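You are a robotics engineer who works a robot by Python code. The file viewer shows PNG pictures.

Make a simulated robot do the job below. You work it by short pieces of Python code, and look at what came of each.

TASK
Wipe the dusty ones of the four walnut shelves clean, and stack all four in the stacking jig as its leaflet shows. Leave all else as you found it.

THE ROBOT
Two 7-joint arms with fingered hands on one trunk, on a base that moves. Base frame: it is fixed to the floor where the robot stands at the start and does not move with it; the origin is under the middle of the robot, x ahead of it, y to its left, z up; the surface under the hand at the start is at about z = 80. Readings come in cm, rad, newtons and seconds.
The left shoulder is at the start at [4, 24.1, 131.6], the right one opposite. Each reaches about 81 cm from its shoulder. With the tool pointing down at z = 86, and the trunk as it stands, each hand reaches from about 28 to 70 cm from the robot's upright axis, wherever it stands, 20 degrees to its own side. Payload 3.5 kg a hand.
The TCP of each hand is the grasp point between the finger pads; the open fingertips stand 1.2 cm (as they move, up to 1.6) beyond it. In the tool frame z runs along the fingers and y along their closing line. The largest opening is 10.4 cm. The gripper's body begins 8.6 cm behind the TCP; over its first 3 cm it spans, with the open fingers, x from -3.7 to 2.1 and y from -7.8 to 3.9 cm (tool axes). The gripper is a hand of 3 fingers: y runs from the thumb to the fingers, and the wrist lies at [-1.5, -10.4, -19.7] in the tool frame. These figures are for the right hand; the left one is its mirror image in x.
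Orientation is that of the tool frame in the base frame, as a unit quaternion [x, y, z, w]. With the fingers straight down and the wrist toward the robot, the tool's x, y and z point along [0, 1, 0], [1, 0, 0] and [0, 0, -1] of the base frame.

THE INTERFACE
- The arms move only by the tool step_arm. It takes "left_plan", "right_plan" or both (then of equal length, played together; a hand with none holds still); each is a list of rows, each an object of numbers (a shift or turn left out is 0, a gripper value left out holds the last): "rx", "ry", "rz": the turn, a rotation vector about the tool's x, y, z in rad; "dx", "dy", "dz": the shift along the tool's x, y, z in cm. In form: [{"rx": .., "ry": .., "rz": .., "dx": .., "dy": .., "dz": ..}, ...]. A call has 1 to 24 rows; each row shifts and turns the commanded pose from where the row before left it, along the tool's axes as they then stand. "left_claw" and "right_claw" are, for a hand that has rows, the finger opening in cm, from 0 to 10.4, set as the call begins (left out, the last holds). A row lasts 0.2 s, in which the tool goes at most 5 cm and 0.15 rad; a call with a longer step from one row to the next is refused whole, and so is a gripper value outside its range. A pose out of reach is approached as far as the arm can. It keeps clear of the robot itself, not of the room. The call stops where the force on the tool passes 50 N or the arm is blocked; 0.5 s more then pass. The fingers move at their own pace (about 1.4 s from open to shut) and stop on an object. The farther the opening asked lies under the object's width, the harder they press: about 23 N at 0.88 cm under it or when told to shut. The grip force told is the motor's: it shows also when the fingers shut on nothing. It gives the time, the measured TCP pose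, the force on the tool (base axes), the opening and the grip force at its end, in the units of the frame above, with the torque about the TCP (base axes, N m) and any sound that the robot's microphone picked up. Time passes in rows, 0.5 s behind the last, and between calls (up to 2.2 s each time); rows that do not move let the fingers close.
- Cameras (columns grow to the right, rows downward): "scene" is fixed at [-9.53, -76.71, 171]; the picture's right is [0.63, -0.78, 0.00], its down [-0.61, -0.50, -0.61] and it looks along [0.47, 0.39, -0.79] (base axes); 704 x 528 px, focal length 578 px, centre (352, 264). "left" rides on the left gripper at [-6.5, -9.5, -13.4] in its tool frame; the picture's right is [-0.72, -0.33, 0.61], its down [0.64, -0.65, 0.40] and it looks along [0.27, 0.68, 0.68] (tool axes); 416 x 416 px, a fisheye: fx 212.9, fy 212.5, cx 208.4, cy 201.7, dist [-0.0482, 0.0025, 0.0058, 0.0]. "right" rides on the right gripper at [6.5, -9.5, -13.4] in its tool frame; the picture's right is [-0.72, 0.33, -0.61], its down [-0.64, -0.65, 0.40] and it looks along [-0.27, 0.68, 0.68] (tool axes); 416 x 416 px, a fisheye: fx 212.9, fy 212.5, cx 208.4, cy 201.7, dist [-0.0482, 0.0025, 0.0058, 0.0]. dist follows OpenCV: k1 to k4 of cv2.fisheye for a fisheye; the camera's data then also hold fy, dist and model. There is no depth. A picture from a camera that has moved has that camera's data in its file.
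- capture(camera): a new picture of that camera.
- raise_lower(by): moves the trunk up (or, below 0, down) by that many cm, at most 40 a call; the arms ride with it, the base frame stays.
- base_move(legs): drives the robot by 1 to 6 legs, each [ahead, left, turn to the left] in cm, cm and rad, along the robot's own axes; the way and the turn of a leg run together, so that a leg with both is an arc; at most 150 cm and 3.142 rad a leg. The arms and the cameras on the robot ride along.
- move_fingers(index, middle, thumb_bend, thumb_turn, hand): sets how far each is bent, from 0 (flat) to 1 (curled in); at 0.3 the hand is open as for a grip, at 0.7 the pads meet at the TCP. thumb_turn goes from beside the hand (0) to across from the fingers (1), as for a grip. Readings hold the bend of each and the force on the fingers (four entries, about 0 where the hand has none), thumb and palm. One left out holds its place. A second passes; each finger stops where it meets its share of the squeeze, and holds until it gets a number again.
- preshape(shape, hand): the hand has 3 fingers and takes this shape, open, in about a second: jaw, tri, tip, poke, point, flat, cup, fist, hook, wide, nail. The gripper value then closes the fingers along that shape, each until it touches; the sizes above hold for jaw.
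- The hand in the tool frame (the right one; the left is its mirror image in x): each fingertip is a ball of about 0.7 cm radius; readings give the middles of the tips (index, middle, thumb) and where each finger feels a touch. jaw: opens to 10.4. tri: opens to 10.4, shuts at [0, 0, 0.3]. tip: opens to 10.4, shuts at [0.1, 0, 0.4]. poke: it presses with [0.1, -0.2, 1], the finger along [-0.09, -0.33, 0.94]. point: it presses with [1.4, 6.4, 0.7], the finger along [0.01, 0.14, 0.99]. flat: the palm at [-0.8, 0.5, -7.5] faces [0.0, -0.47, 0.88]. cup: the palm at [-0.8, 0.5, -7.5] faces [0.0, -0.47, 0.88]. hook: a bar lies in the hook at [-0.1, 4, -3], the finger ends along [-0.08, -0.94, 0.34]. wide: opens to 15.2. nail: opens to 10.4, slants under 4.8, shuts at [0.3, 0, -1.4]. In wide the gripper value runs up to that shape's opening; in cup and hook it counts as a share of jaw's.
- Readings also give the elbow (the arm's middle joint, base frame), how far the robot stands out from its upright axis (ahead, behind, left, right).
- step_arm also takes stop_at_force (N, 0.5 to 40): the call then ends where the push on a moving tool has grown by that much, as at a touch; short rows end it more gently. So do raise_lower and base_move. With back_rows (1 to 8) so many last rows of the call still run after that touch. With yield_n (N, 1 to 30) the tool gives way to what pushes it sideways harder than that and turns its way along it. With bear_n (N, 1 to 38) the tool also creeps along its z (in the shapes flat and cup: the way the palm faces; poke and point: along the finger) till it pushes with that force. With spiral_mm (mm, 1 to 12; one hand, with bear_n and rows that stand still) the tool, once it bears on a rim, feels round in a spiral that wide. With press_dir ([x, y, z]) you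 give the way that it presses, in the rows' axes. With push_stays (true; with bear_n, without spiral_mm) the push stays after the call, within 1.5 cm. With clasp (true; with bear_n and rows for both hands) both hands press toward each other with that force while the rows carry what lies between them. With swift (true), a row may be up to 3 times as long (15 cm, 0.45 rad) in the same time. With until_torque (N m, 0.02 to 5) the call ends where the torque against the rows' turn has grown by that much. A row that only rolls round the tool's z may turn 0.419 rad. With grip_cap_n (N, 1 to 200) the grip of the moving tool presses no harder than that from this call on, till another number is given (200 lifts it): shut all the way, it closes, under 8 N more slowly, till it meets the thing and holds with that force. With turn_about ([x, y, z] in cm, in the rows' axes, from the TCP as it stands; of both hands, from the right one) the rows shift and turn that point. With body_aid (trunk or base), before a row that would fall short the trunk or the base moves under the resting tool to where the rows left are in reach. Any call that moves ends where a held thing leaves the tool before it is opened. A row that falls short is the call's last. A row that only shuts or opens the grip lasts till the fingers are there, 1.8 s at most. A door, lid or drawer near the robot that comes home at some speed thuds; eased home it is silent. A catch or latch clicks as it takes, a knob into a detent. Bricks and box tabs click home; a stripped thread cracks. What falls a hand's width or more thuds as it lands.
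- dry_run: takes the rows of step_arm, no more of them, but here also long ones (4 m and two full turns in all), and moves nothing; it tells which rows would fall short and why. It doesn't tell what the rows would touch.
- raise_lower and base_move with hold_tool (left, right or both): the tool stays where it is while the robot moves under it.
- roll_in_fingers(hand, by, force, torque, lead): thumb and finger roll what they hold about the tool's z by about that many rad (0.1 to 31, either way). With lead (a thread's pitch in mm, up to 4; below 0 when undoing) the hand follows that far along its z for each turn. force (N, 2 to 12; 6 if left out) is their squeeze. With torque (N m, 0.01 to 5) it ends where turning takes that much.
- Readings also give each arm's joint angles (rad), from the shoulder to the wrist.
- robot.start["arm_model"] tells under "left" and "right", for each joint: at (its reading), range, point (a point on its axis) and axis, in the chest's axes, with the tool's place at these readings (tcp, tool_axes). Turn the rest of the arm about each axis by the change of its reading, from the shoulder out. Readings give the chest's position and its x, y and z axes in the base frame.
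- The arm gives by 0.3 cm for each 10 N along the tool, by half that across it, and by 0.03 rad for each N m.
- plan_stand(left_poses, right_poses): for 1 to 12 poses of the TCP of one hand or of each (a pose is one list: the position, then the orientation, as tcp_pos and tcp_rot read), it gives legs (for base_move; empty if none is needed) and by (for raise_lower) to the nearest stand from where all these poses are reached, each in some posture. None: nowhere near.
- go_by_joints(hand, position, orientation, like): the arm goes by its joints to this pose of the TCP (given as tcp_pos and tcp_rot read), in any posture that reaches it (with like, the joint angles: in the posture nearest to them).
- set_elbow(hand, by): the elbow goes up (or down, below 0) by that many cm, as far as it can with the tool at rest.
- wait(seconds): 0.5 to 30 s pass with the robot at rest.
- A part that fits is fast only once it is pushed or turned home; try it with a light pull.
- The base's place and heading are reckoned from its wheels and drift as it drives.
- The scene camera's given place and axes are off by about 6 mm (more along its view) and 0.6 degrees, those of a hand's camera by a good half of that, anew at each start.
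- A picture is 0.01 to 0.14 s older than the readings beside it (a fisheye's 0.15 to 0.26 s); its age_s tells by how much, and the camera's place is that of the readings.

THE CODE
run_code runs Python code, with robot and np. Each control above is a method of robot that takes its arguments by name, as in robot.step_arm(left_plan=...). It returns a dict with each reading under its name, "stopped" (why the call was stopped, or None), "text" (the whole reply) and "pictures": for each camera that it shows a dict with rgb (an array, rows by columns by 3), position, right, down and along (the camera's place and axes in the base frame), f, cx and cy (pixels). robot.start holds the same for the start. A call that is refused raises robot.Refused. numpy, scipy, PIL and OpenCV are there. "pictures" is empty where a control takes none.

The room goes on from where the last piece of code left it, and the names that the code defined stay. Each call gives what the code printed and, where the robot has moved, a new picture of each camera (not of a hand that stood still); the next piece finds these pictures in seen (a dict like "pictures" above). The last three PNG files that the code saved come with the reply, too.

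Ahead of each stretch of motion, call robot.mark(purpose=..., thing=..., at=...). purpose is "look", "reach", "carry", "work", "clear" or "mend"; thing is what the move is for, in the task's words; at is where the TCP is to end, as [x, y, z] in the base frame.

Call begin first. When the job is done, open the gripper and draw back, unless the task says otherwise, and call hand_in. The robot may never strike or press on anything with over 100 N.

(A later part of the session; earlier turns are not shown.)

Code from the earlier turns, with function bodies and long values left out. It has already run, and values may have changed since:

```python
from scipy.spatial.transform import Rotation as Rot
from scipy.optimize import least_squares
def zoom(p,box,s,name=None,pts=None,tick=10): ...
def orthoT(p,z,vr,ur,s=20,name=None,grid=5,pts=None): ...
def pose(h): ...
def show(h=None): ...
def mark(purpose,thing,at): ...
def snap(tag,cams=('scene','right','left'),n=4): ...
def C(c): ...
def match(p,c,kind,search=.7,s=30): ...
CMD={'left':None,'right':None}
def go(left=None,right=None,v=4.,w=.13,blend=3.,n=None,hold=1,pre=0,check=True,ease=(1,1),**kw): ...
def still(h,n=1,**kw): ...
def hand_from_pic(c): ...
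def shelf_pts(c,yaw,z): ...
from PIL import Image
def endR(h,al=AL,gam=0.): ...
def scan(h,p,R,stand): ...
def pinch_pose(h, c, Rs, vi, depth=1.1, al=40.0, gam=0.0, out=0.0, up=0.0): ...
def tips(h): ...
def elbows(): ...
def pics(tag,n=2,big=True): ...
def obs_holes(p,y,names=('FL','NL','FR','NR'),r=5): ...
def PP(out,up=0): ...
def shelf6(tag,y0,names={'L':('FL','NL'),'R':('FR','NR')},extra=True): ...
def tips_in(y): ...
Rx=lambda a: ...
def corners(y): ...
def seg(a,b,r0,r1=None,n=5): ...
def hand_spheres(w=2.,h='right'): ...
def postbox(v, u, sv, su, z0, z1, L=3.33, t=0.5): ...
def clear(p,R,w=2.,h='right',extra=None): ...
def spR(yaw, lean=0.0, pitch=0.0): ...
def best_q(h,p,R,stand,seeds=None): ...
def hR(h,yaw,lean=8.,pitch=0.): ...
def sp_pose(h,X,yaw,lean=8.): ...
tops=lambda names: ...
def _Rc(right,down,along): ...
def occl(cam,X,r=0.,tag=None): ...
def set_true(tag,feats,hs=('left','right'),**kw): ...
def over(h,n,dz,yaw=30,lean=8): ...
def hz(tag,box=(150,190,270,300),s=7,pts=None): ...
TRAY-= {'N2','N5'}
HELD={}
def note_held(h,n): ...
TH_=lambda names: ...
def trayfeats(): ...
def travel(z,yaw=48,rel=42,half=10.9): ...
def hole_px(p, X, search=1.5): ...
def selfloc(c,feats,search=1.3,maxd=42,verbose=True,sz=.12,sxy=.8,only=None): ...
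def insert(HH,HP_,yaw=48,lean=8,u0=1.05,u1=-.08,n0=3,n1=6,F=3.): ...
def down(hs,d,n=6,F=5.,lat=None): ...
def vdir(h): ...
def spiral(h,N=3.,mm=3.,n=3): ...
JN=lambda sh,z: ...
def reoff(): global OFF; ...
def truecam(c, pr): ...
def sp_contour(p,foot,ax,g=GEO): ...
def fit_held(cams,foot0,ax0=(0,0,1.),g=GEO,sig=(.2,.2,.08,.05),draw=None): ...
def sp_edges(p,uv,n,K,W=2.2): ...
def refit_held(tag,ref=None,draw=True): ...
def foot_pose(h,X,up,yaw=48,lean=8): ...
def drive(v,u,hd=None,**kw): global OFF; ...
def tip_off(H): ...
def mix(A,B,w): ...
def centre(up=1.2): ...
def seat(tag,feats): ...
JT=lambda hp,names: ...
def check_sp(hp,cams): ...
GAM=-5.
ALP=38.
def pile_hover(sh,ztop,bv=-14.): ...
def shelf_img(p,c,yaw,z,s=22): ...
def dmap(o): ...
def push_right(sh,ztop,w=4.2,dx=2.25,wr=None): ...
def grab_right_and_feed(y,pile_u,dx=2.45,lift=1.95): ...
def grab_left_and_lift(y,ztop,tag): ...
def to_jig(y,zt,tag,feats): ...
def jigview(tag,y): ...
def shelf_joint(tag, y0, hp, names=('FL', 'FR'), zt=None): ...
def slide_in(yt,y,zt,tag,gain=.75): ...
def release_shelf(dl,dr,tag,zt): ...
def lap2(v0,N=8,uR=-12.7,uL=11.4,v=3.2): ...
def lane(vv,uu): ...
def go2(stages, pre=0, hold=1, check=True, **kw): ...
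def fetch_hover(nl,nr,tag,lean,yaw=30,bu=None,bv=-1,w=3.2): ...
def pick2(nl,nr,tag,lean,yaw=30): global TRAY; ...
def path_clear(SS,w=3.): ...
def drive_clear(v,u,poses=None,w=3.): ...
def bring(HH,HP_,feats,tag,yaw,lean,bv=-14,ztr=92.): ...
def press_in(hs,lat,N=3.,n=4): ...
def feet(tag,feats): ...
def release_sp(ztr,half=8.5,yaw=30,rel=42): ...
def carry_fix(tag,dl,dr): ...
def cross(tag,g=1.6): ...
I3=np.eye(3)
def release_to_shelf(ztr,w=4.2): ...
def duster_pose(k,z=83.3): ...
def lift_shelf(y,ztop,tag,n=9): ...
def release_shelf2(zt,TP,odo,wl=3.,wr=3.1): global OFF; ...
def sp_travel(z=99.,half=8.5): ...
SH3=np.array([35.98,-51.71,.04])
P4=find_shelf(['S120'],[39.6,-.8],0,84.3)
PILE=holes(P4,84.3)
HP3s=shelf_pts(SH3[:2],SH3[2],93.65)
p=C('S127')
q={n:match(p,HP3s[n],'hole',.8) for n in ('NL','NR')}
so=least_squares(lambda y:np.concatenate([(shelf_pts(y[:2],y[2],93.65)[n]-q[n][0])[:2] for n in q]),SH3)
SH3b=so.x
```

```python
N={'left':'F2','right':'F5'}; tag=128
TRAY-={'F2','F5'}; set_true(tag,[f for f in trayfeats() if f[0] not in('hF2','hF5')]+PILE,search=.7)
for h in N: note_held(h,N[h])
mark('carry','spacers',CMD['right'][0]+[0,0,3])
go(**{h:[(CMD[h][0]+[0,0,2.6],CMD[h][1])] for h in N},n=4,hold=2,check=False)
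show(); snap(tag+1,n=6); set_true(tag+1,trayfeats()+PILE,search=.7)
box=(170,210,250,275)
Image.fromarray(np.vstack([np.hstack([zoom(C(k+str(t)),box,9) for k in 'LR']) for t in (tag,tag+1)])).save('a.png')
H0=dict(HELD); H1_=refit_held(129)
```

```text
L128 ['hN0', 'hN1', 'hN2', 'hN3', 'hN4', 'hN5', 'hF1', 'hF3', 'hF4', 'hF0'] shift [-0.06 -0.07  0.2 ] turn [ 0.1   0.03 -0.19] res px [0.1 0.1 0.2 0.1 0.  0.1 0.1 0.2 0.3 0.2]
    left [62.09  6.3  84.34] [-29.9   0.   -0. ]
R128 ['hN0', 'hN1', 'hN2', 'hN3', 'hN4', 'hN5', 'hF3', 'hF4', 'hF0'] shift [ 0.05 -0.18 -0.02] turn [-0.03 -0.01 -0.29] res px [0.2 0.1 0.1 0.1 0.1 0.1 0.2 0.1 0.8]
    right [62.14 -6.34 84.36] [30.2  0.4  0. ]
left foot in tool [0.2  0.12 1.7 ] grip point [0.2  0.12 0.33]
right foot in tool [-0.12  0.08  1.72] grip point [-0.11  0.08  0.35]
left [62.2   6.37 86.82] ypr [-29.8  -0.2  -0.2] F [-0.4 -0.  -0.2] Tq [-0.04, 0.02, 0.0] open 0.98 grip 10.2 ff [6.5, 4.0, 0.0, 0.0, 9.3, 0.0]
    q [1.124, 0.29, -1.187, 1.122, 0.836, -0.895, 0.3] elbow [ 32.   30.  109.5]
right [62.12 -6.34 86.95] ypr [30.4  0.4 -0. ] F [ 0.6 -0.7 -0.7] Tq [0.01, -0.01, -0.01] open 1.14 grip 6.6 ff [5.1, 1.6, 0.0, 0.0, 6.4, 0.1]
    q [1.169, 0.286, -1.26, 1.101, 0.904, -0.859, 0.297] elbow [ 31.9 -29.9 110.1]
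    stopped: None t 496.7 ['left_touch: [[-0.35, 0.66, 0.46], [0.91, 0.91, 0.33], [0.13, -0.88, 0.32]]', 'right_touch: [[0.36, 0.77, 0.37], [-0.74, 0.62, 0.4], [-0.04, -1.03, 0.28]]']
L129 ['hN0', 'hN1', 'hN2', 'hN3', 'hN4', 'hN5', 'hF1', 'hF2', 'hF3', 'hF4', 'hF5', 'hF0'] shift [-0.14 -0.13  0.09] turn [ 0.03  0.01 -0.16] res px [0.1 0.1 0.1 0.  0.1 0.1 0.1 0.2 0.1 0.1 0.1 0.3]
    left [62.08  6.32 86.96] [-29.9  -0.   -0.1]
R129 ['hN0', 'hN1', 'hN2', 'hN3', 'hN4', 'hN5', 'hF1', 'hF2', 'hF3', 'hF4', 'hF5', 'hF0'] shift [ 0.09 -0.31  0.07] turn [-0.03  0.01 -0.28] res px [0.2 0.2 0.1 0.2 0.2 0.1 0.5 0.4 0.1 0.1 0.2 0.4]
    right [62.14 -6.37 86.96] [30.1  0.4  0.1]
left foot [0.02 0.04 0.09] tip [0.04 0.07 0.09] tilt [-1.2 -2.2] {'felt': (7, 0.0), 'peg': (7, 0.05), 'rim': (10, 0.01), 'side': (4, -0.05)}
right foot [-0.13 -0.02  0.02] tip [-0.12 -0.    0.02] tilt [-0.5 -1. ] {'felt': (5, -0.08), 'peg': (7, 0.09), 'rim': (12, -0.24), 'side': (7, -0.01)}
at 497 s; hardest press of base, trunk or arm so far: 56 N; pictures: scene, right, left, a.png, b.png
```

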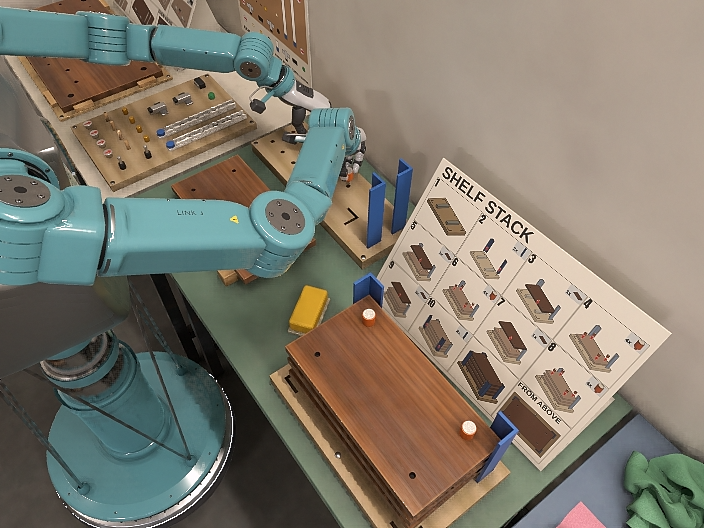

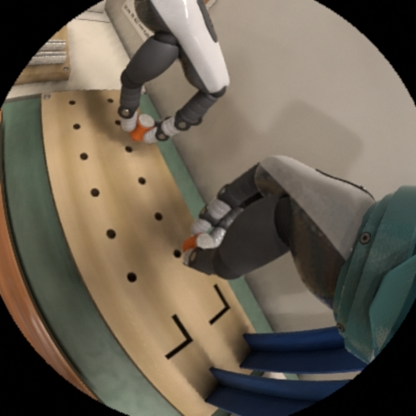

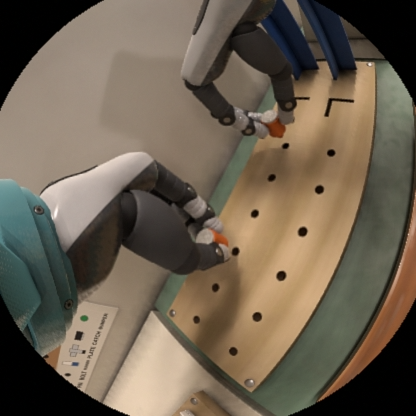

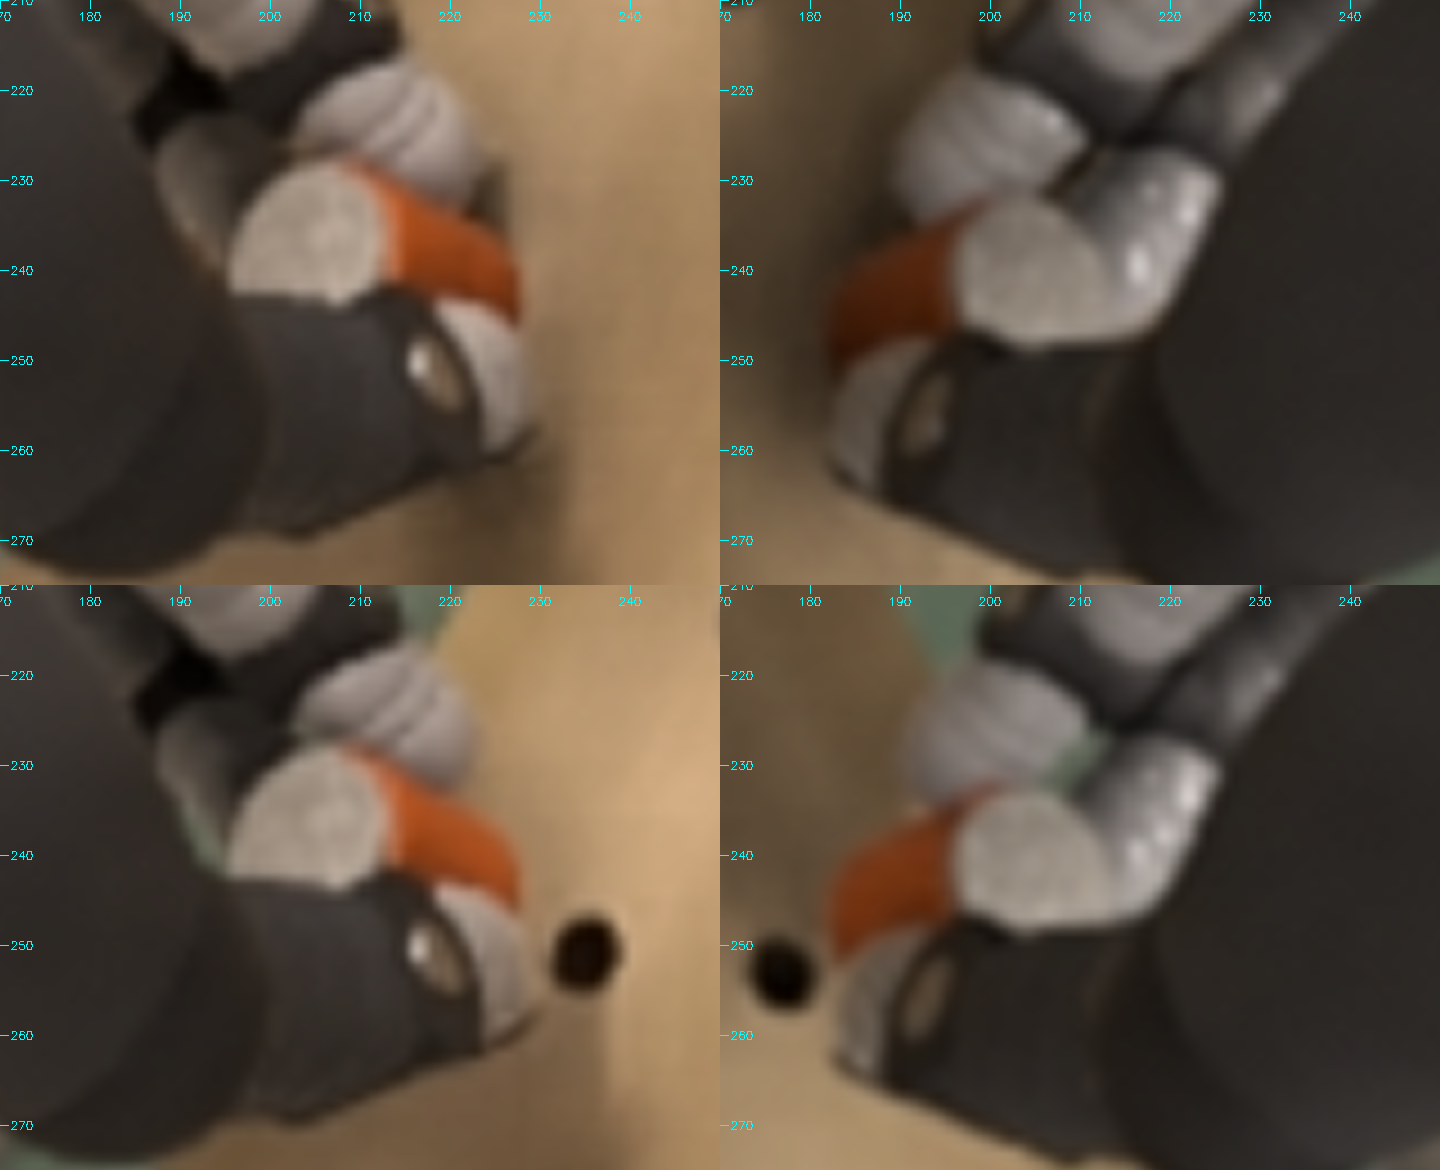

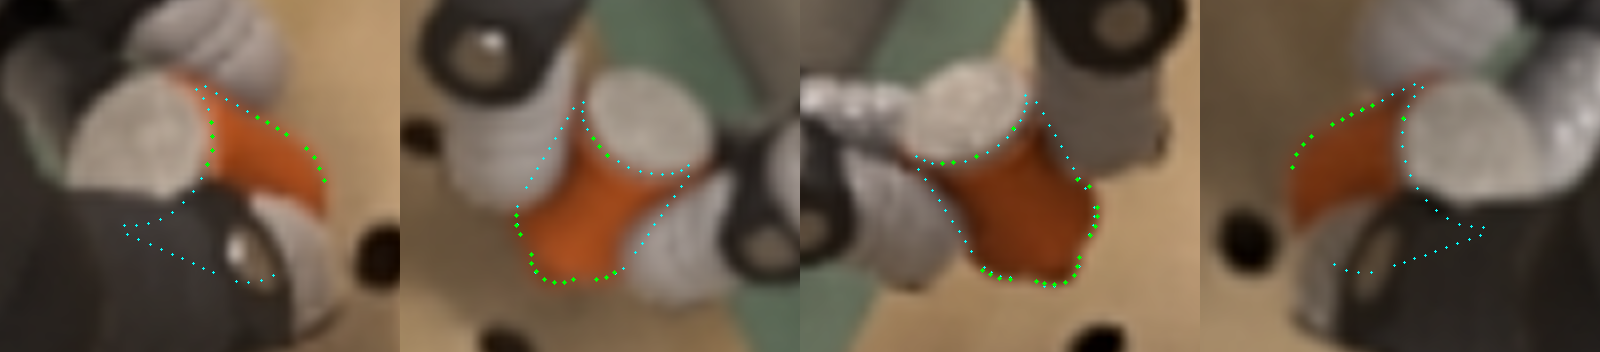

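```python
HELD.update(mix(H0,H1_,.6))
HP3=shelf_pts(SH3b[:2],SH3b[2],93.8); HP_=HP3; HH={'left':'NL','right':'NR'}; F3=JN(SH3b,93.8)+JT(HP3,('FL','FR'))
bring(HH,HP_,F3,130,30,0,-16,99.5); reoff(); snap(130,n=10); set_true(130,F3,search=.9); H2_=refit_held(130); tip_off(HELD); tip_off(H2_)
```

```text
left min clearance (5.41, 'wall') row 0 [61.2  6.3 88.3]
right min clearance (5.11, 'C') row 0 [61.3 -6.4 88.3]
hand-hand 5.33
left min clearance (9.52, 'FL') row 25 [ 28.3 -33.6  99.5]
right min clearance (3.73, 'FL') row 14 [ 34.3 -35.9  99.5]
hand-hand 14.53
elbows rel. base [array([ 26.,  44., 112.]), array([ 27., -43., 114.])] ['hardest press of base, trunk or arm so far: 56 N']
base (array([-15.51909185, -52.23728591]), np.float64(0.6781762659947104)) None t 502.2
left min clearance (7.55, 'FL') row 3 [ 31.1 -40.8  98.1]
right min clearance (7.55, 'FR') row 3 [ 31.2 -62.6  98.1]
hand-hand 14.16
left [ 31.11 -40.64  98.11] ypr [-29.6  -1.4  -0.1] F [ 0.4  1.4 -0.1] Tq [0.03, 0.0, -0.01] open 0.99 grip 10.5 ff [5.5, 3.2, 0.1, 0.1, 8.4, 0.1]
    q [1.087, 0.719, -1.093, 2.082, 0.833, -1.312, 0.696] elbow [ 10.8  -9.2 111.5]
right [ 31.11 -62.53  98.07] ypr [30.2 -0.2 -0.3] F [-0.   0.1 -0.3] Tq [0.0, -0.05, 0.01] open 1.19 grip 6.9 ff [5.3, 1.8, 0.1, 0.1, 6.4, 0.0]
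    q [1.175, 0.756, -1.194, 2.093, 0.845, -1.283, 0.742] elbow [ 11.6 -94.  113.5]
    stopped: None t 504.5 ['left_touch: [[-0.37, 0.77, 0.4], [0.79, 0.83, 0.42], [0.12, -0.93, 0.32]]', 'right_touch: [[0.45, 0.71, 0.34], [-0.83, 0.66, 0.47], [-0.13, -1.0, 0.27]]']
elbows rel. base [array([ 27.,  42., 111.]), array([ 27., -43., 114.])] ['hardest press of base, trunk or arm so far: 56 N']
L130 ['NL', 'NR'] shift [-0.05 -0.28  0.04] turn [ 0.01 -0.   -0.21] res px [0.1 0.1]
    left [ 30.95 -40.75  98.12] [-30.   -1.4  -0. ]
R130 ['NL', 'NR'] shift [-0.19 -0.5  -0.1 ] turn [-0.03  0.   -0.15] res px [0.1 0.1]
    right [ 31.11 -62.96  98.04] [30.  -0.3 -0.4]
left foot - hole [-0.1   0.07  2.66] tilt [-0.1 -0.1]
right foot - hole [-0.05 -0.34  2.53] tilt [-0.3  0.2]
L130 ['NL', 'NR'] shift [ 0.03 -0.01  0.04] turn [ 0.01 -0.   -0.21] res px [0.1 0.1]
    left [ 30.95 -40.76  98.12] [-30.   -1.4  -0. ]
R130 ['NL', 'NR'] shift [-0.1  -0.23 -0.1 ] turn [-0.03  0.   -0.14] res px [0.1 0.1]
    right [ 31.11 -62.96  98.04] [30.  -0.3 -0.4]
left foot [-0.14 -0.1   0.33] tip [-0.09 -0.12  0.33] tilt [-2.9  1.1] {'felt': (3, -0.03), 'peg': (6, 0.15), 'rim': (6, -0.18), 'side': (2, 0.06)}
right foot [-0.02 -0.02 -0.1 ] tip [-0.06 -0.02 -0.1 ] tilt [ 2.1 -0.3] {'felt': (5, -0.03), 'peg': (10, 0.03), 'rim': (12, -0.09), 'side': (7, 0.0)}
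left tip - hole [-0.1   0.07  1.76] foot in tool [0.23 0.12 1.65]
right tip - hole [-0.05 -0.34  1.64] foot in tool [-0.1   0.01  1.71]
left tip - hole [-0.19 -0.05  2.09] foot in tool [0.06 0.05 1.32]
right tip - hole [-0.11 -0.36  1.54] foot in tool [-0.1  -0.02  1.81]
at 504 s; hardest press of base, trunk or arm so far: 56 N; pictures: scene, right, left, a.png, b.png
```

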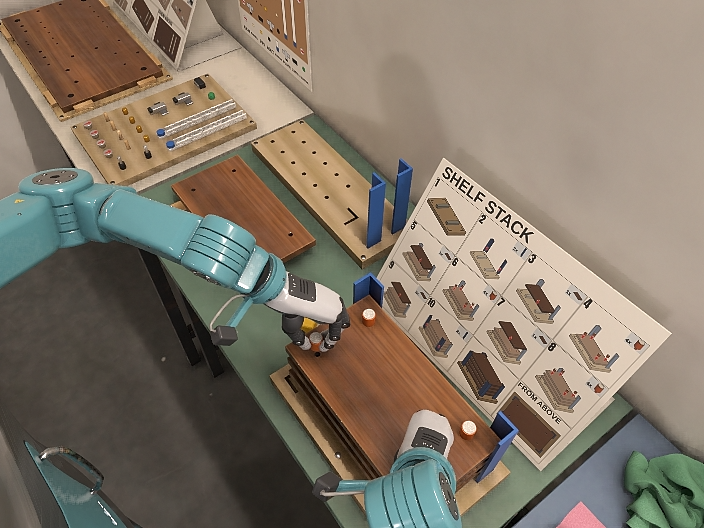

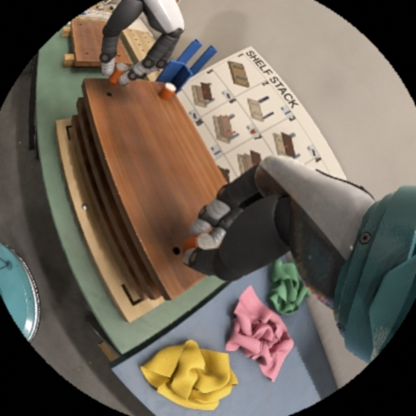

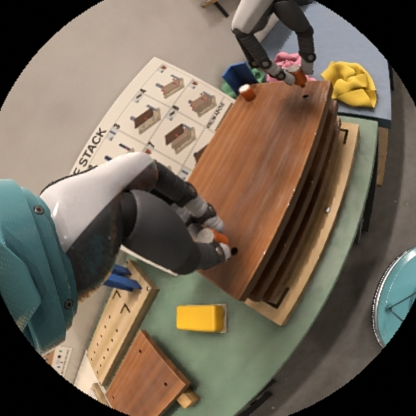

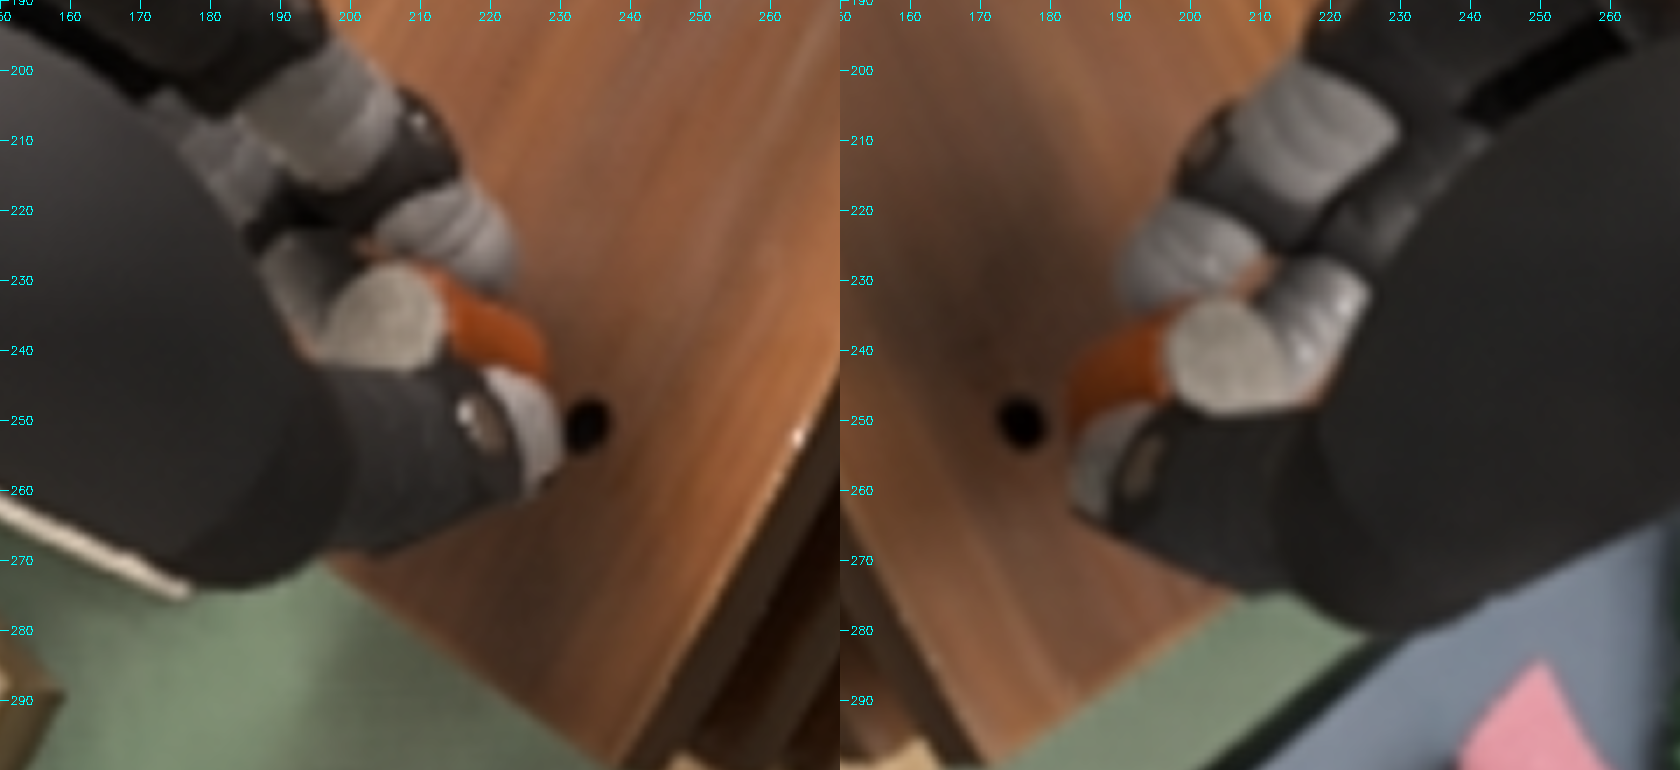

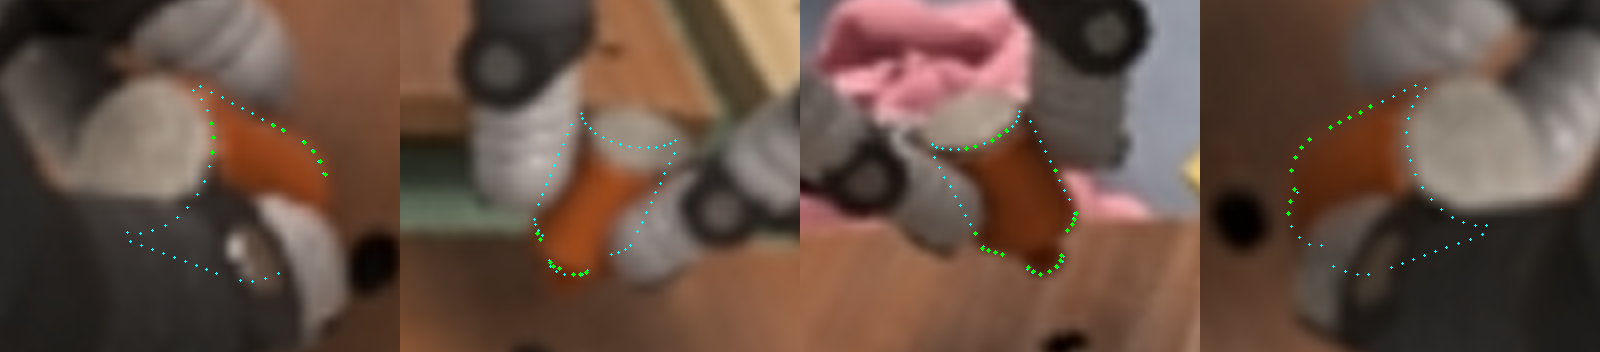

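```python
HELD['right']=mix(HELD,H2_,.5)['right']; HB={k:v.copy() for k,v in HP_.items()}; HB['NL']+=[0,-.04,0]
mark('carry','spacers',foot_pose('right',HP_[HH['right']],0,30,0)[0])
r=insert(HH,HB,u0=1.15,n0=3,F=3.5); show(); snap(131,n=6); carry_fix(131,np.array([.03,-.01,.04]),np.array([-.1,-.23,-.1]))
for h in HH: print(h,'foot - hole',(CMD[h][0]+CMD[h][1]@HELD[h][0]-HP_[HH[h]]).round(2))
cross(131)
```

```text
left [ 31.04 -40.98  95.41] ypr [-29.6  -1.3  -0.1] F [0.1 0.  0.7] Tq [0.0, -0.05, 0.02] open 1.03 grip 9.9 ff [5.6, 4.0, 0.1, 0.0, 9.0, 0.0]
    q [1.037, 0.714, -1.117, 2.056, 0.773, -1.26, 0.689] elbow [ 10.2  -9.7 110.6]
right [ 31.23 -62.45  95.78] ypr [30.2 -0.2 -0.3] F [ 0.4 -0.9  1.7] Tq [0.02, -0.01, 0.02] open 1.06 grip 9.8 ff [7.7, 3.2, 0.0, 0.0, 8.9, 0.1]
    q [1.126, 0.744, -1.216, 2.068, 0.782, -1.241, 0.744] elbow [ 11.5 -93.9 112.2]
    stopped: stopped in row 11 (right hand): the force on the tool changed by as much as was asked; the commanded pose now lies on the row's line, as far along as the tool got t 507.6 ['left_touch: [[-0.4, 0.78, 0.44], [0.83, 0.92, 0.47], [0.11, -0.94, 0.32]]', 'right_touch: [[0.37, 0.75, 0.43], [-0.7, 0.82, 0.39], [-0.13, -1.04, 0.32]]']
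left foot - hole [ 0.05 -0.17  0.16]
right foot - hole [-0.12 -0.    0.13]
at 508 s; hardest press of base, trunk or arm so far: 56 N; pictures: scene, right, left, a.png
```

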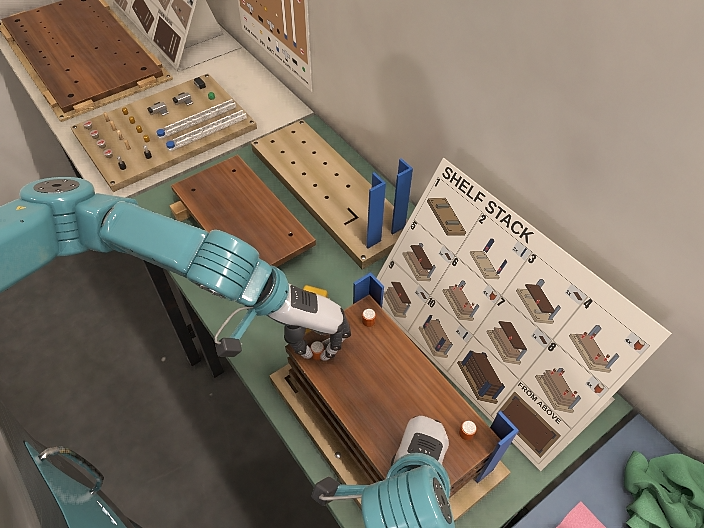

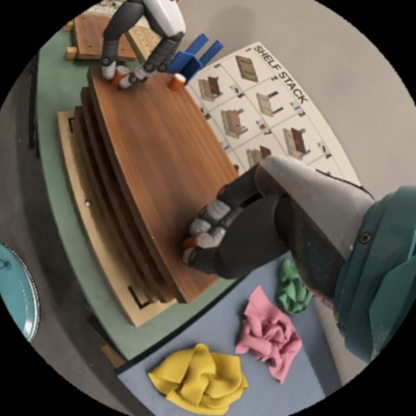

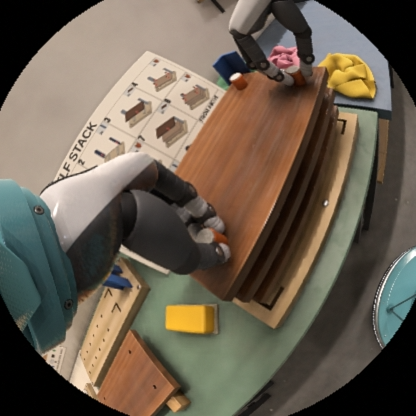

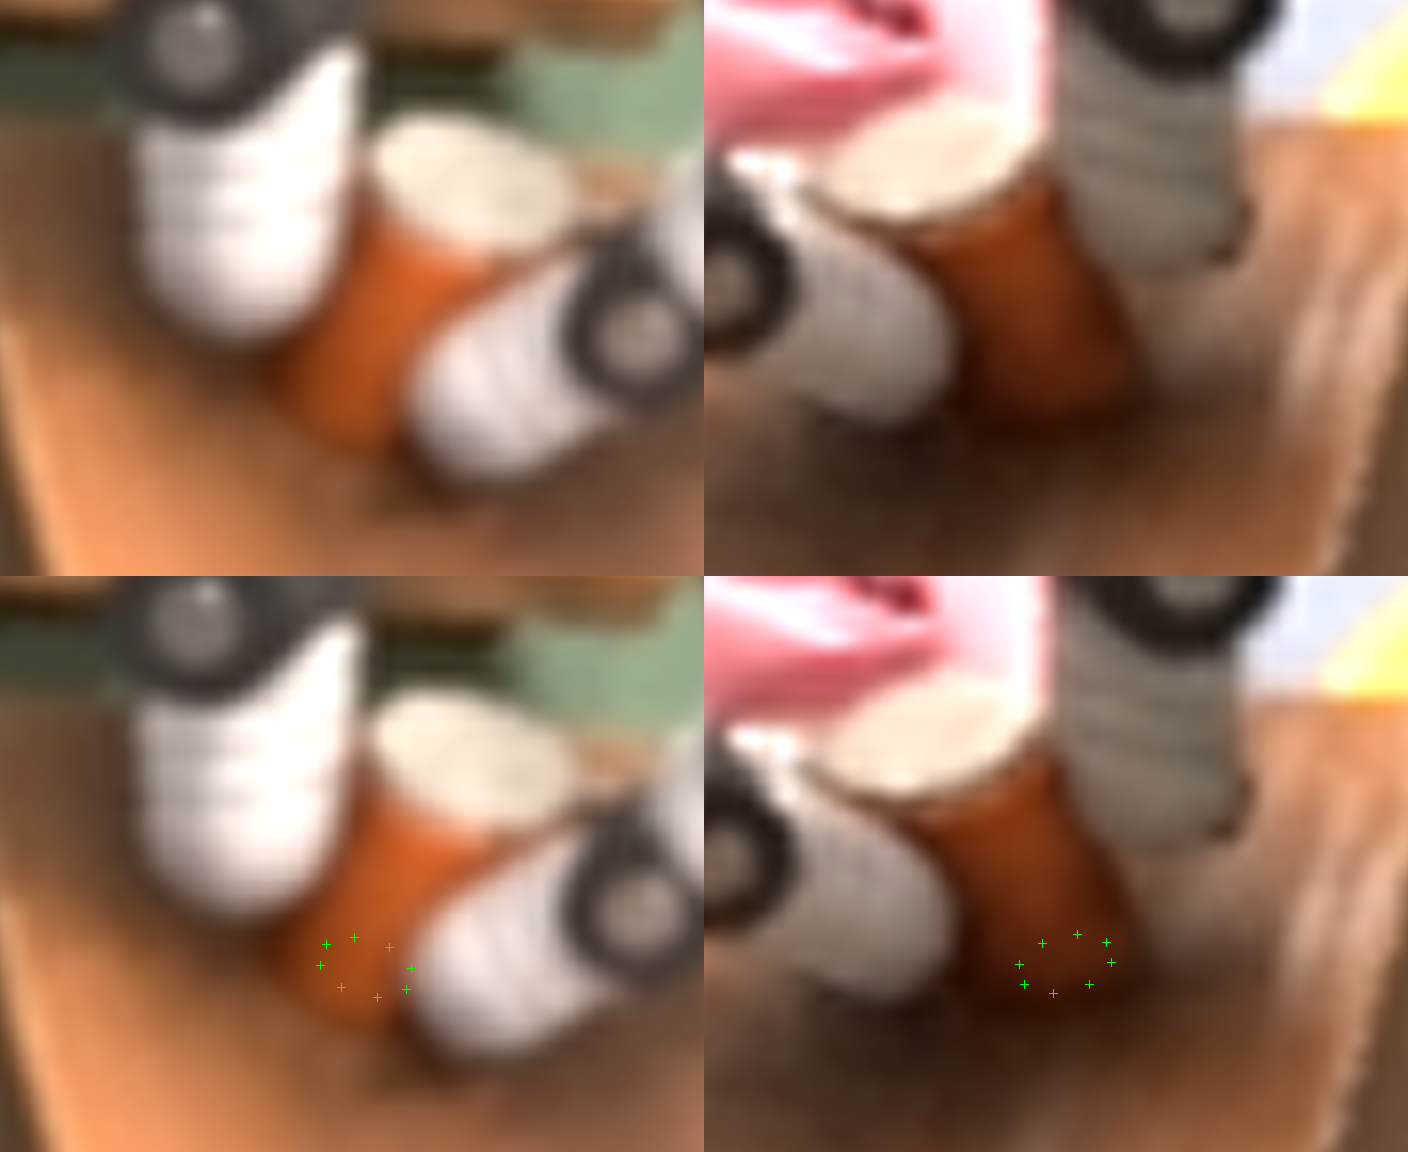

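```python
mark('work','spacers',pose('right')[0]); still('both',2,bear_n=4); show()
release_to_shelf(101.5,3.7); pics(132,6); HP3s=shelf_pts(SH3b[:2],SH3b[2],93.65); check_sp(HP3s,['S132'])
c4=np.r_[P4[:2],84.3]; Rs4=Rot.from_euler('z',P4[2],degrees=True).as_matrix()
for w in (3.5,3.7,4.):
  for out,up in ((0,0),(0,.1),(1.4,.2),(1.7,.3)):
    o=[]
    for h in ('left','right'):
        p,R=pinch_pose(h,c4,Rs4,.85,1.3,ALP,GAM,out,up); S=hand_spheres(w,h); X=S[:,:3]@R.T+p
        Xs=(X-c4)@Rs4; dd=np.maximum(0,np.abs(Xs-[0,0,-.8])-[8,15,.8]); 
        o.append((round(float((X[:,2]-S[:,3]).min()),2),clear(p,R,w,h),'shelf',round(float((np.linalg.norm(dd,axis=1)-S[:,3]).min()),2)))
    print(w,out,up,o)
```

```text
left [ 31.02 -41.    95.36] ypr [-29.6  -1.5  -0. ] F [-1.2 -0.3  3. ] Tq [-0.02, -0.03, 0.02] open 1.04 grip 10.4 ff [5.4, 4.7, 0.0, 0.0, 9.9, 0.1]
    q [1.035, 0.716, -1.117, 2.056, 0.77, -1.258, 0.689] elbow [ 10.   -9.7 110.5]
right [ 31.08 -62.26  95.72] ypr [30.2 -0.1 -0.2] F [ 0.2 -0.4  3.8] Tq [0.04, 0.01, 0.01] open 1.22 grip 9.6 ff [8.1, 2.4, 0.1, 0.0, 8.2, 0.0]
    q [1.124, 0.744, -1.216, 2.068, 0.78, -1.239, 0.744] elbow [ 11.3 -94.1 111.8]
    stopped: None t 508.5 ['left_touch: [[-0.36, 0.69, 0.45], [0.83, 0.92, 0.41], [0.14, -0.84, 0.32]]', 'right_touch: [[0.31, 0.77, 0.42], [-0.67, 0.81, 0.39], [-0.15, -0.94, 0.32]]']
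left min clearance (5.82, 'FL') row 6 [ 30.6 -39.6  99.3]
right min clearance (5.92, 'FR') row 7 [ 30.6 -64.   99.7]
hand-hand 13.56
[np.float64(94.8), np.float64(95.9), np.float64(97.4), np.float64(97.4), np.float64(97.4), np.float64(97.4), np.float64(97.4), np.float64(97.5), np.float64(97.5), np.float64(97.5), np.float64(97.6), np.float64(97.6), np.float64(97.7), np.float64(97.8), np.float64(97.9), np.float64(98.0), np.float64(98.1), np.float64(98.2), np.float64(98.3), np.float64(98.3)]
left [ 29.29 -35.5  101.39] ypr [ 85.1  -0.1 -51.8] F [-1.   0.8  0. ] Tq [0.0, 0.03, -0.01] open 3.4 grip 0.0 ff [0.0, 0.1, 0.0, 0.2, 0.0, 0.0]
    q [1.084, 0.787, -0.862, 1.878, 1.428, -1.738, 2.412] elbow [  9.7  -7.6 113. ]
right [ 29.51 -68.06 101.36] ypr [-84.9  -0.  -51.9] F [-0.7 -0.2 -0.2] Tq [0.01, -0.01, -0.01] open 3.56 grip 0.2 ff [0.0, 0.1, 0.0, 0.0, 0.0, 0.0]
    q [1.073, 0.803, -0.85, 1.881, 1.431, -1.738, 2.409] elbow [ 10.  -95.7 113. ]
    stopped: None t 514.6 []
elbows rel. base [array([ 26.,  44., 113.]), array([ 25., -44., 113.])] ['hardest press of base, trunk or arm so far: 56 N']
FL [('S132', [0.04, 0.04], 17)]
NL [('S132', [0.06, 0.05], 18)]
FR [('S132', [0.03, -0.05], 19)]
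NR [('S132', [-0.01, -0.01], 23)]
3.5 0 0 [(80.62, (3.86, 'lt'), 'shelf', 0.41), (80.62, (1.45, 'du'), 'shelf', 0.41)]
3.5 0 0.1 [(80.72, (3.93, 'lt'), 'shelf', 0.31), (80.72, (1.5, 'du'), 'shelf', 0.31)]
3.5 1.4 0.2 [(80.82, (3.01, 'lt'), 'shelf', 0.32), (80.82, (0.62, 'du'), 'shelf', 0.32)]
3.5 1.7 0.3 [(80.92, (2.88, 'lt'), 'shelf', 0.4), (80.92, (0.42, 'du'), 'shelf', 0.4)]
3.7 0 0 [(80.54, (3.86, 'lt'), 'shelf', 0.49), (80.54, (1.43, 'du'), 'shelf', 0.49)]
3.7 0 0.1 [(80.64, (3.93, 'lt'), 'shelf', 0.39), (80.64, (1.49, 'du'), 'shelf', 0.39)]
3.7 1.4 0.2 [(80.74, (2.99, 'lt'), 'shelf', 0.41), (80.74, (0.58, 'du'), 'shelf', 0.41)]
3.7 1.7 0.3 [(80.84, (2.86, 'lt'), 'shelf', 0.5), (80.84, (0.38, 'du'), 'shelf', 0.5)]
4.0 0 0 [(80.43, (3.86, 'lt'), 'shelf', 0.61), (80.43, (1.41, 'du'), 'shelf', 0.61)]
4.0 0 0.1 [(80.53, (3.93, 'lt'), 'shelf', 0.51), (80.53, (1.46, 'du'), 'shelf', 0.51)]
4.0 1.4 0.2 [(80.63, (2.97, 'lt'), 'shelf', 0.56), (80.63, (0.54, 'du'), 'shelf', 0.56)]
4.0 1.7 0.3 [(80.73, (2.83, 'lt'), 'shelf', 0.65), (80.73, (0.33, 'du'), 'shelf', 0.65)]
at 515 s; hardest press of base, trunk or arm so far: 56 N; pictures: scene, right, left, s.png, h.png
```

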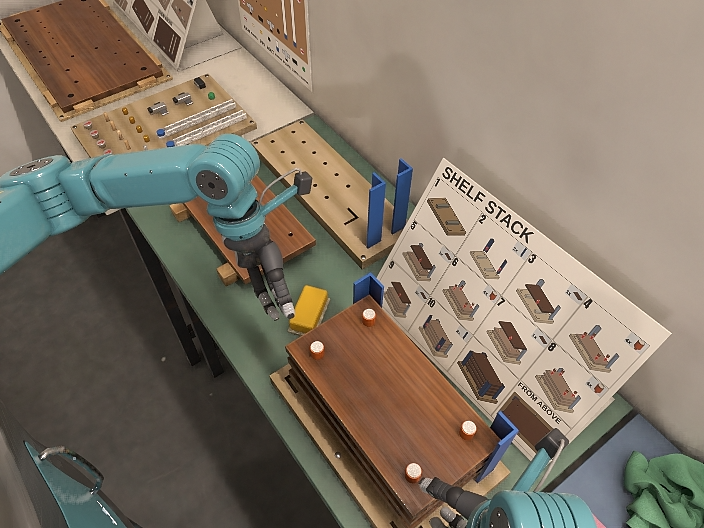

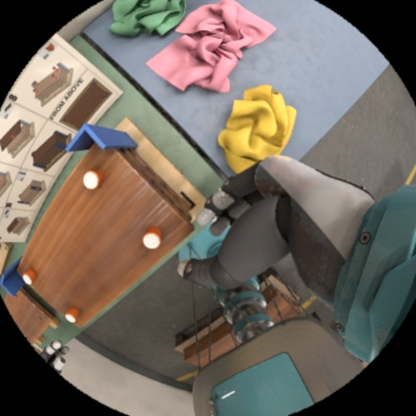

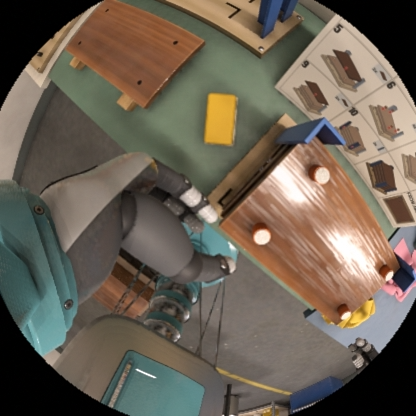

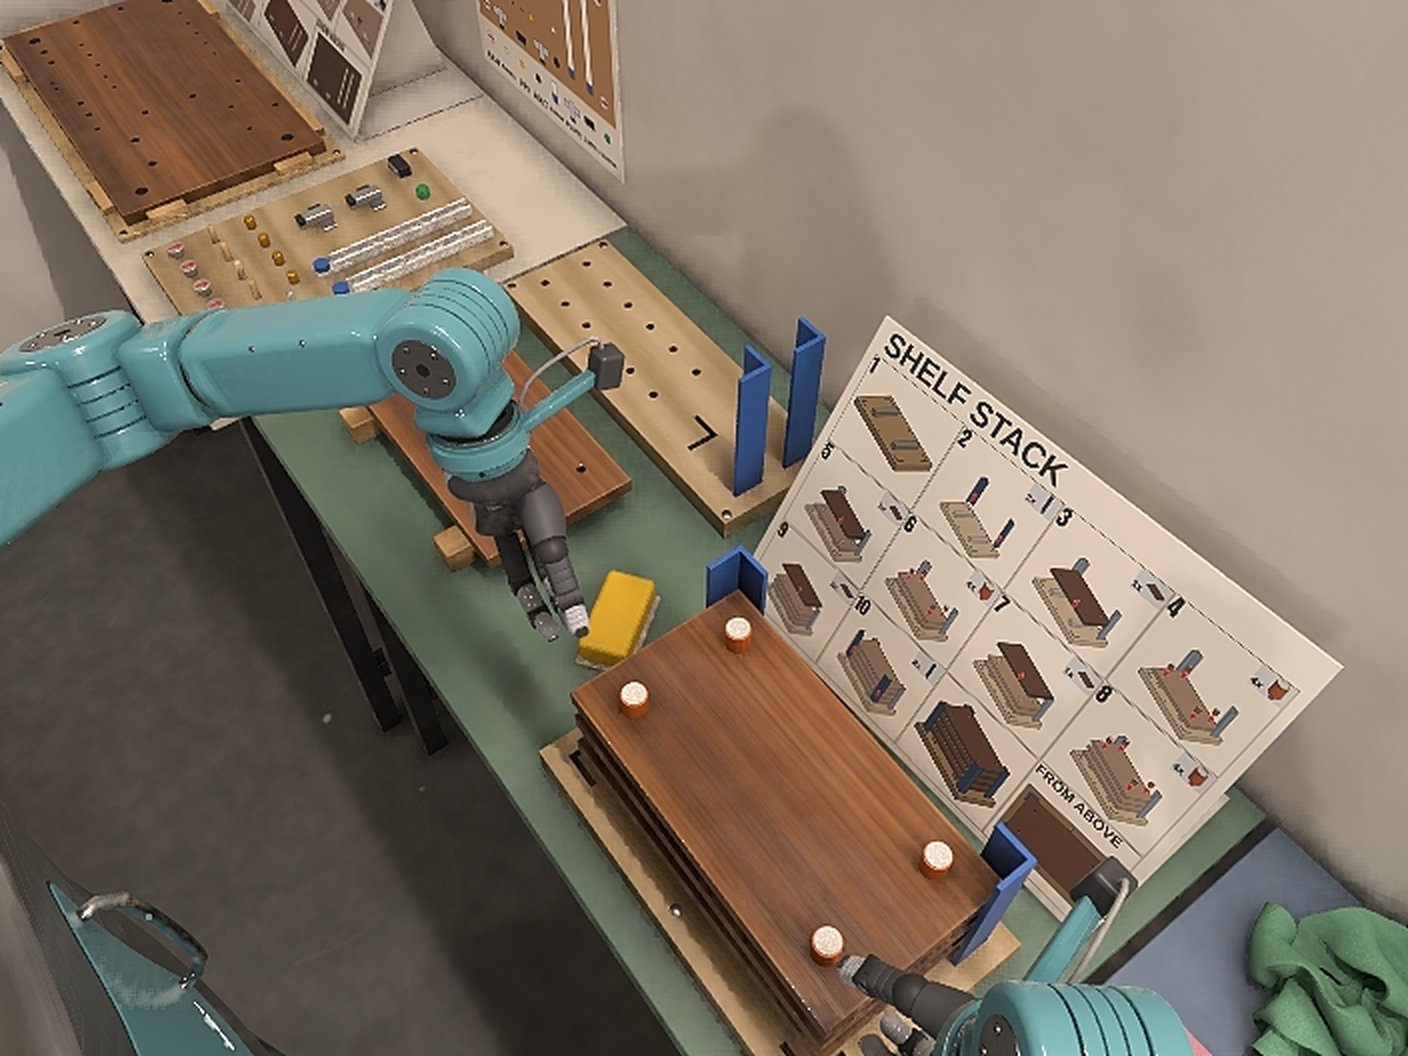

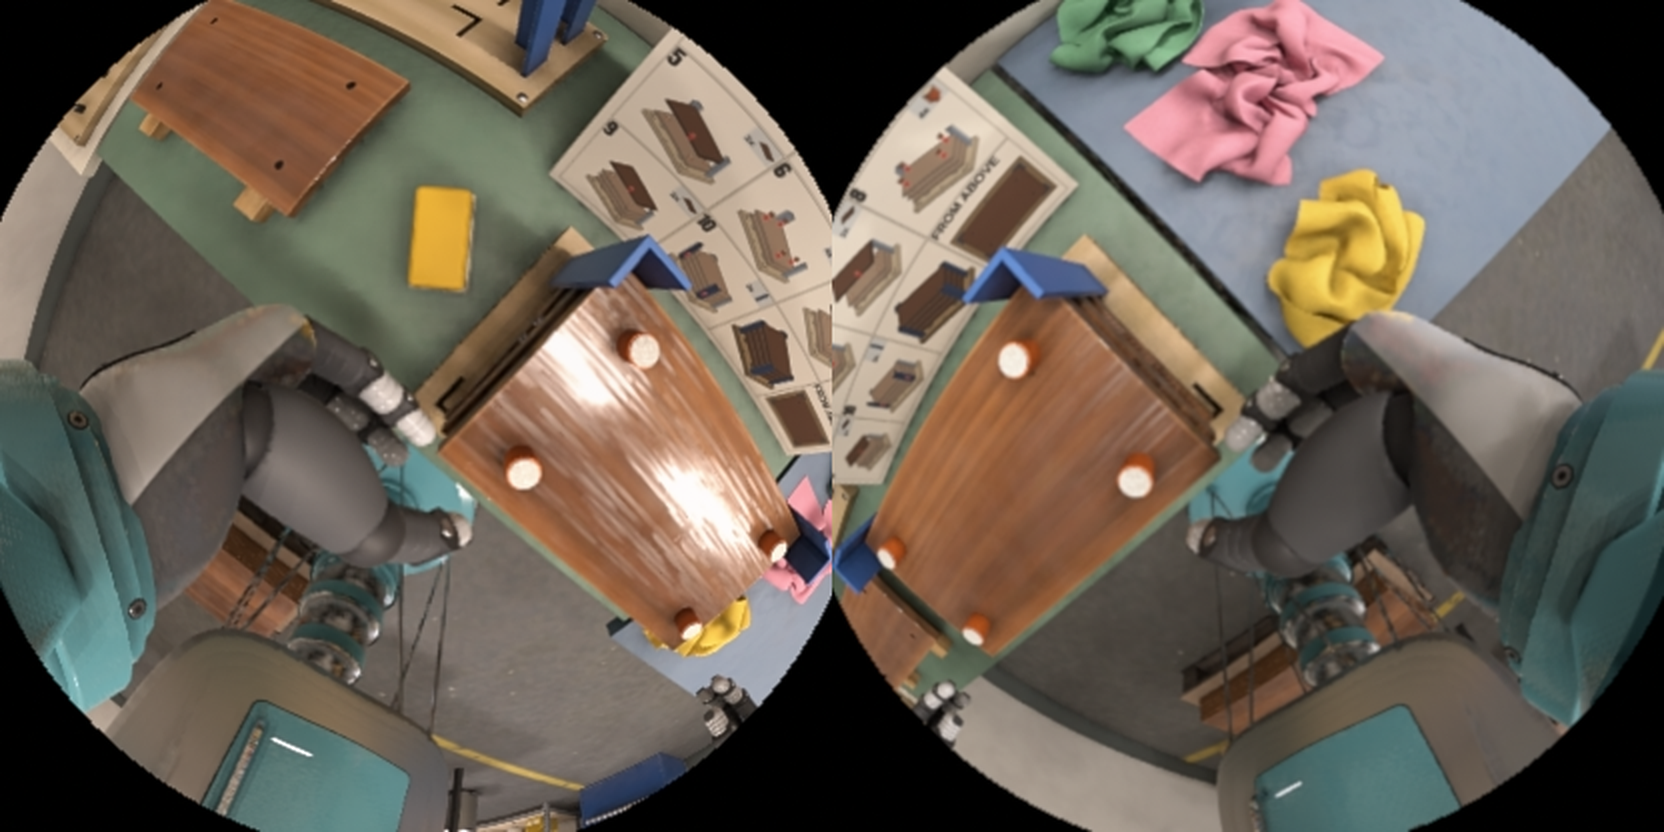

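```python
dp=duster_pose('S132'); print(dp,duster_pose('S114'))
o=orthoT(C('S114'),83.4,(31,45),(-34,-20),50); Image.fromarray(o).save('d.png')
def dclear(p,R,w,cen,ang,L=8.3,Wd=4.1,top=83.5):
    S=hand_spheres(w,'right'); X=S[:,:3]@R.T+p; a=np.radians(ang); ax=np.array([np.sin(a),np.cos(a)]); ay=np.array([np.cos(a),-np.sin(a)])
    Y=np.c_[(X[:,:2]-cen)@ax,(X[:,:2]-cen)@ay,X[:,2]-80]; dd=np.maximum(0,np.abs(Y)-[L/2,Wd/2,top-80]); d=np.linalg.norm(dd,axis=1)-S[:,3]; return round(float(d.min()),2)
p,R=hand_from_pic('R114')
for du,dz in ((0,0),(-.2,1),(-.12,.5)): print('at the touch',dclear(p+[0,du,dz],R,4.3,dp[:2],dp[4]),'before',dclear(p+[0,du,dz],R,4.3,np.array([38.83,-26.74]),56.9))
for gam in (-5,-12,-18):
    print(gam,[dclear(*pinch_pose('right',c4,Rs4,.85,1.3,ALP,gam,out,up),3.6,dp[:2],dp[4]) for out,up in ((0,0),(1.4,.1),(1.7,.1),(1.7,1.))])
```

```text
[ 38.32 -27.08   8.42   4.47  53.84] [ 38.25 -27.16   8.48   4.54  53.5 ]
at the touch 0.56 before 0.33
at the touch 1.0 before 0.8
at the touch 0.79 before 0.55
-5 [1.79, 0.92, 0.69, 1.2]
-12 [1.41, 0.61, 0.39, 0.97]
-18 [1.28, 0.38, 0.12, 0.79]
at 515 s; hardest press of base, trunk or arm so far: 56 N; pictures: d.png
```

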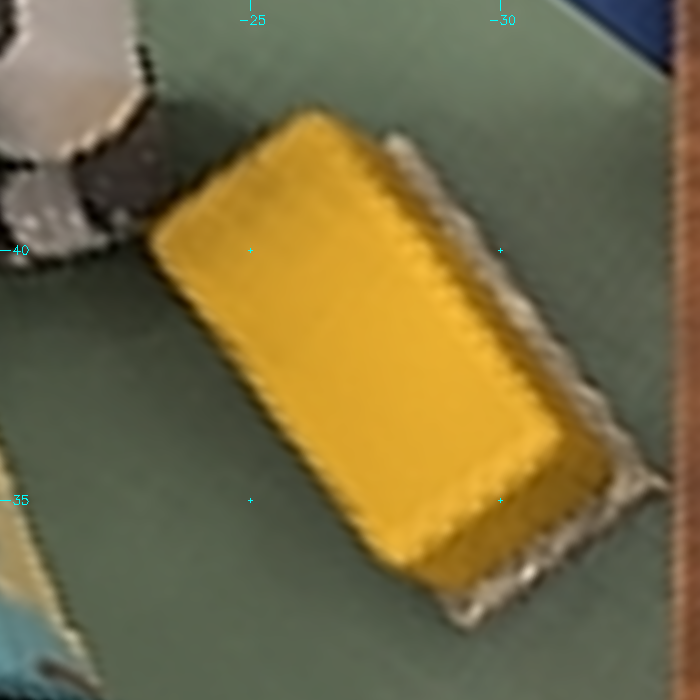

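```python
for gam in (-5,0,5,10):
    P_=pinch_pose('right',c4,Rs4,.85,1.3,ALP,gam)
    tp=np.array([[.6,1.6,.4],[-1.1,1.6,.4],[0,-1.6,.3]])@P_[1].T+P_[0]
    b=best_q('right',*pinch_pose('right',np.array([30.7,-.8,100.7]),I3,.85,1.25,ALP,gam),(-14,-.8,0,-8),seeds=[[0.6,0.43,-0.66,1.72,0.85,-1.67,2.3]])
    print(gam,[dclear(*pinch_pose('right',c4,Rs4,.85,1.3,ALP,gam,out,up),3.6,dp[:2],dp[4]) for out,up in ((0,0),(1.4,.1),(1.7,.1),(1.7,1.))],((tp-c4)@Rs4).round(2).tolist(),b[0].round(2),b[2].round(0))
```

```text
-5 [1.79, 0.92, 0.69, 1.2] [[0.84, -13.54, -2.09], [-0.86, -13.69, -2.09], [0.07, -11.71, 0.49]] [ 1.23  0.76 -1.13  1.81  1.49 -1.58  2.46] [ 26. -43. 115.]
0 [1.58, 0.68, 0.47, 1.03] [[0.85, -13.54, -2.09], [-0.85, -13.54, -2.09], [0.25, -11.65, 0.49]] [ 1.19  0.76 -1.09  1.84  1.45 -1.59  2.56] [ 26. -43. 115.]
5 [1.52, 0.61, 0.4, 0.98] [[0.86, -13.54, -2.09], [-0.83, -13.39, -2.09], [0.43, -11.6, 0.49]] [ 1.15  0.76 -1.05  1.87  1.41 -1.61  2.67] [ 26. -43. 114.]
10 [1.62, 0.72, 0.52, 1.06] [[0.88, -13.54, -2.09], [-0.8, -13.25, -2.09], [0.62, -11.57, 0.49]] [ 1.1   0.74 -0.99  1.91  1.37 -1.63  2.77] [ 25. -43. 113.]
at 515 s; hardest press of base, trunk or arm so far: 56 N; pictures: none, as the robot has not moved
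```

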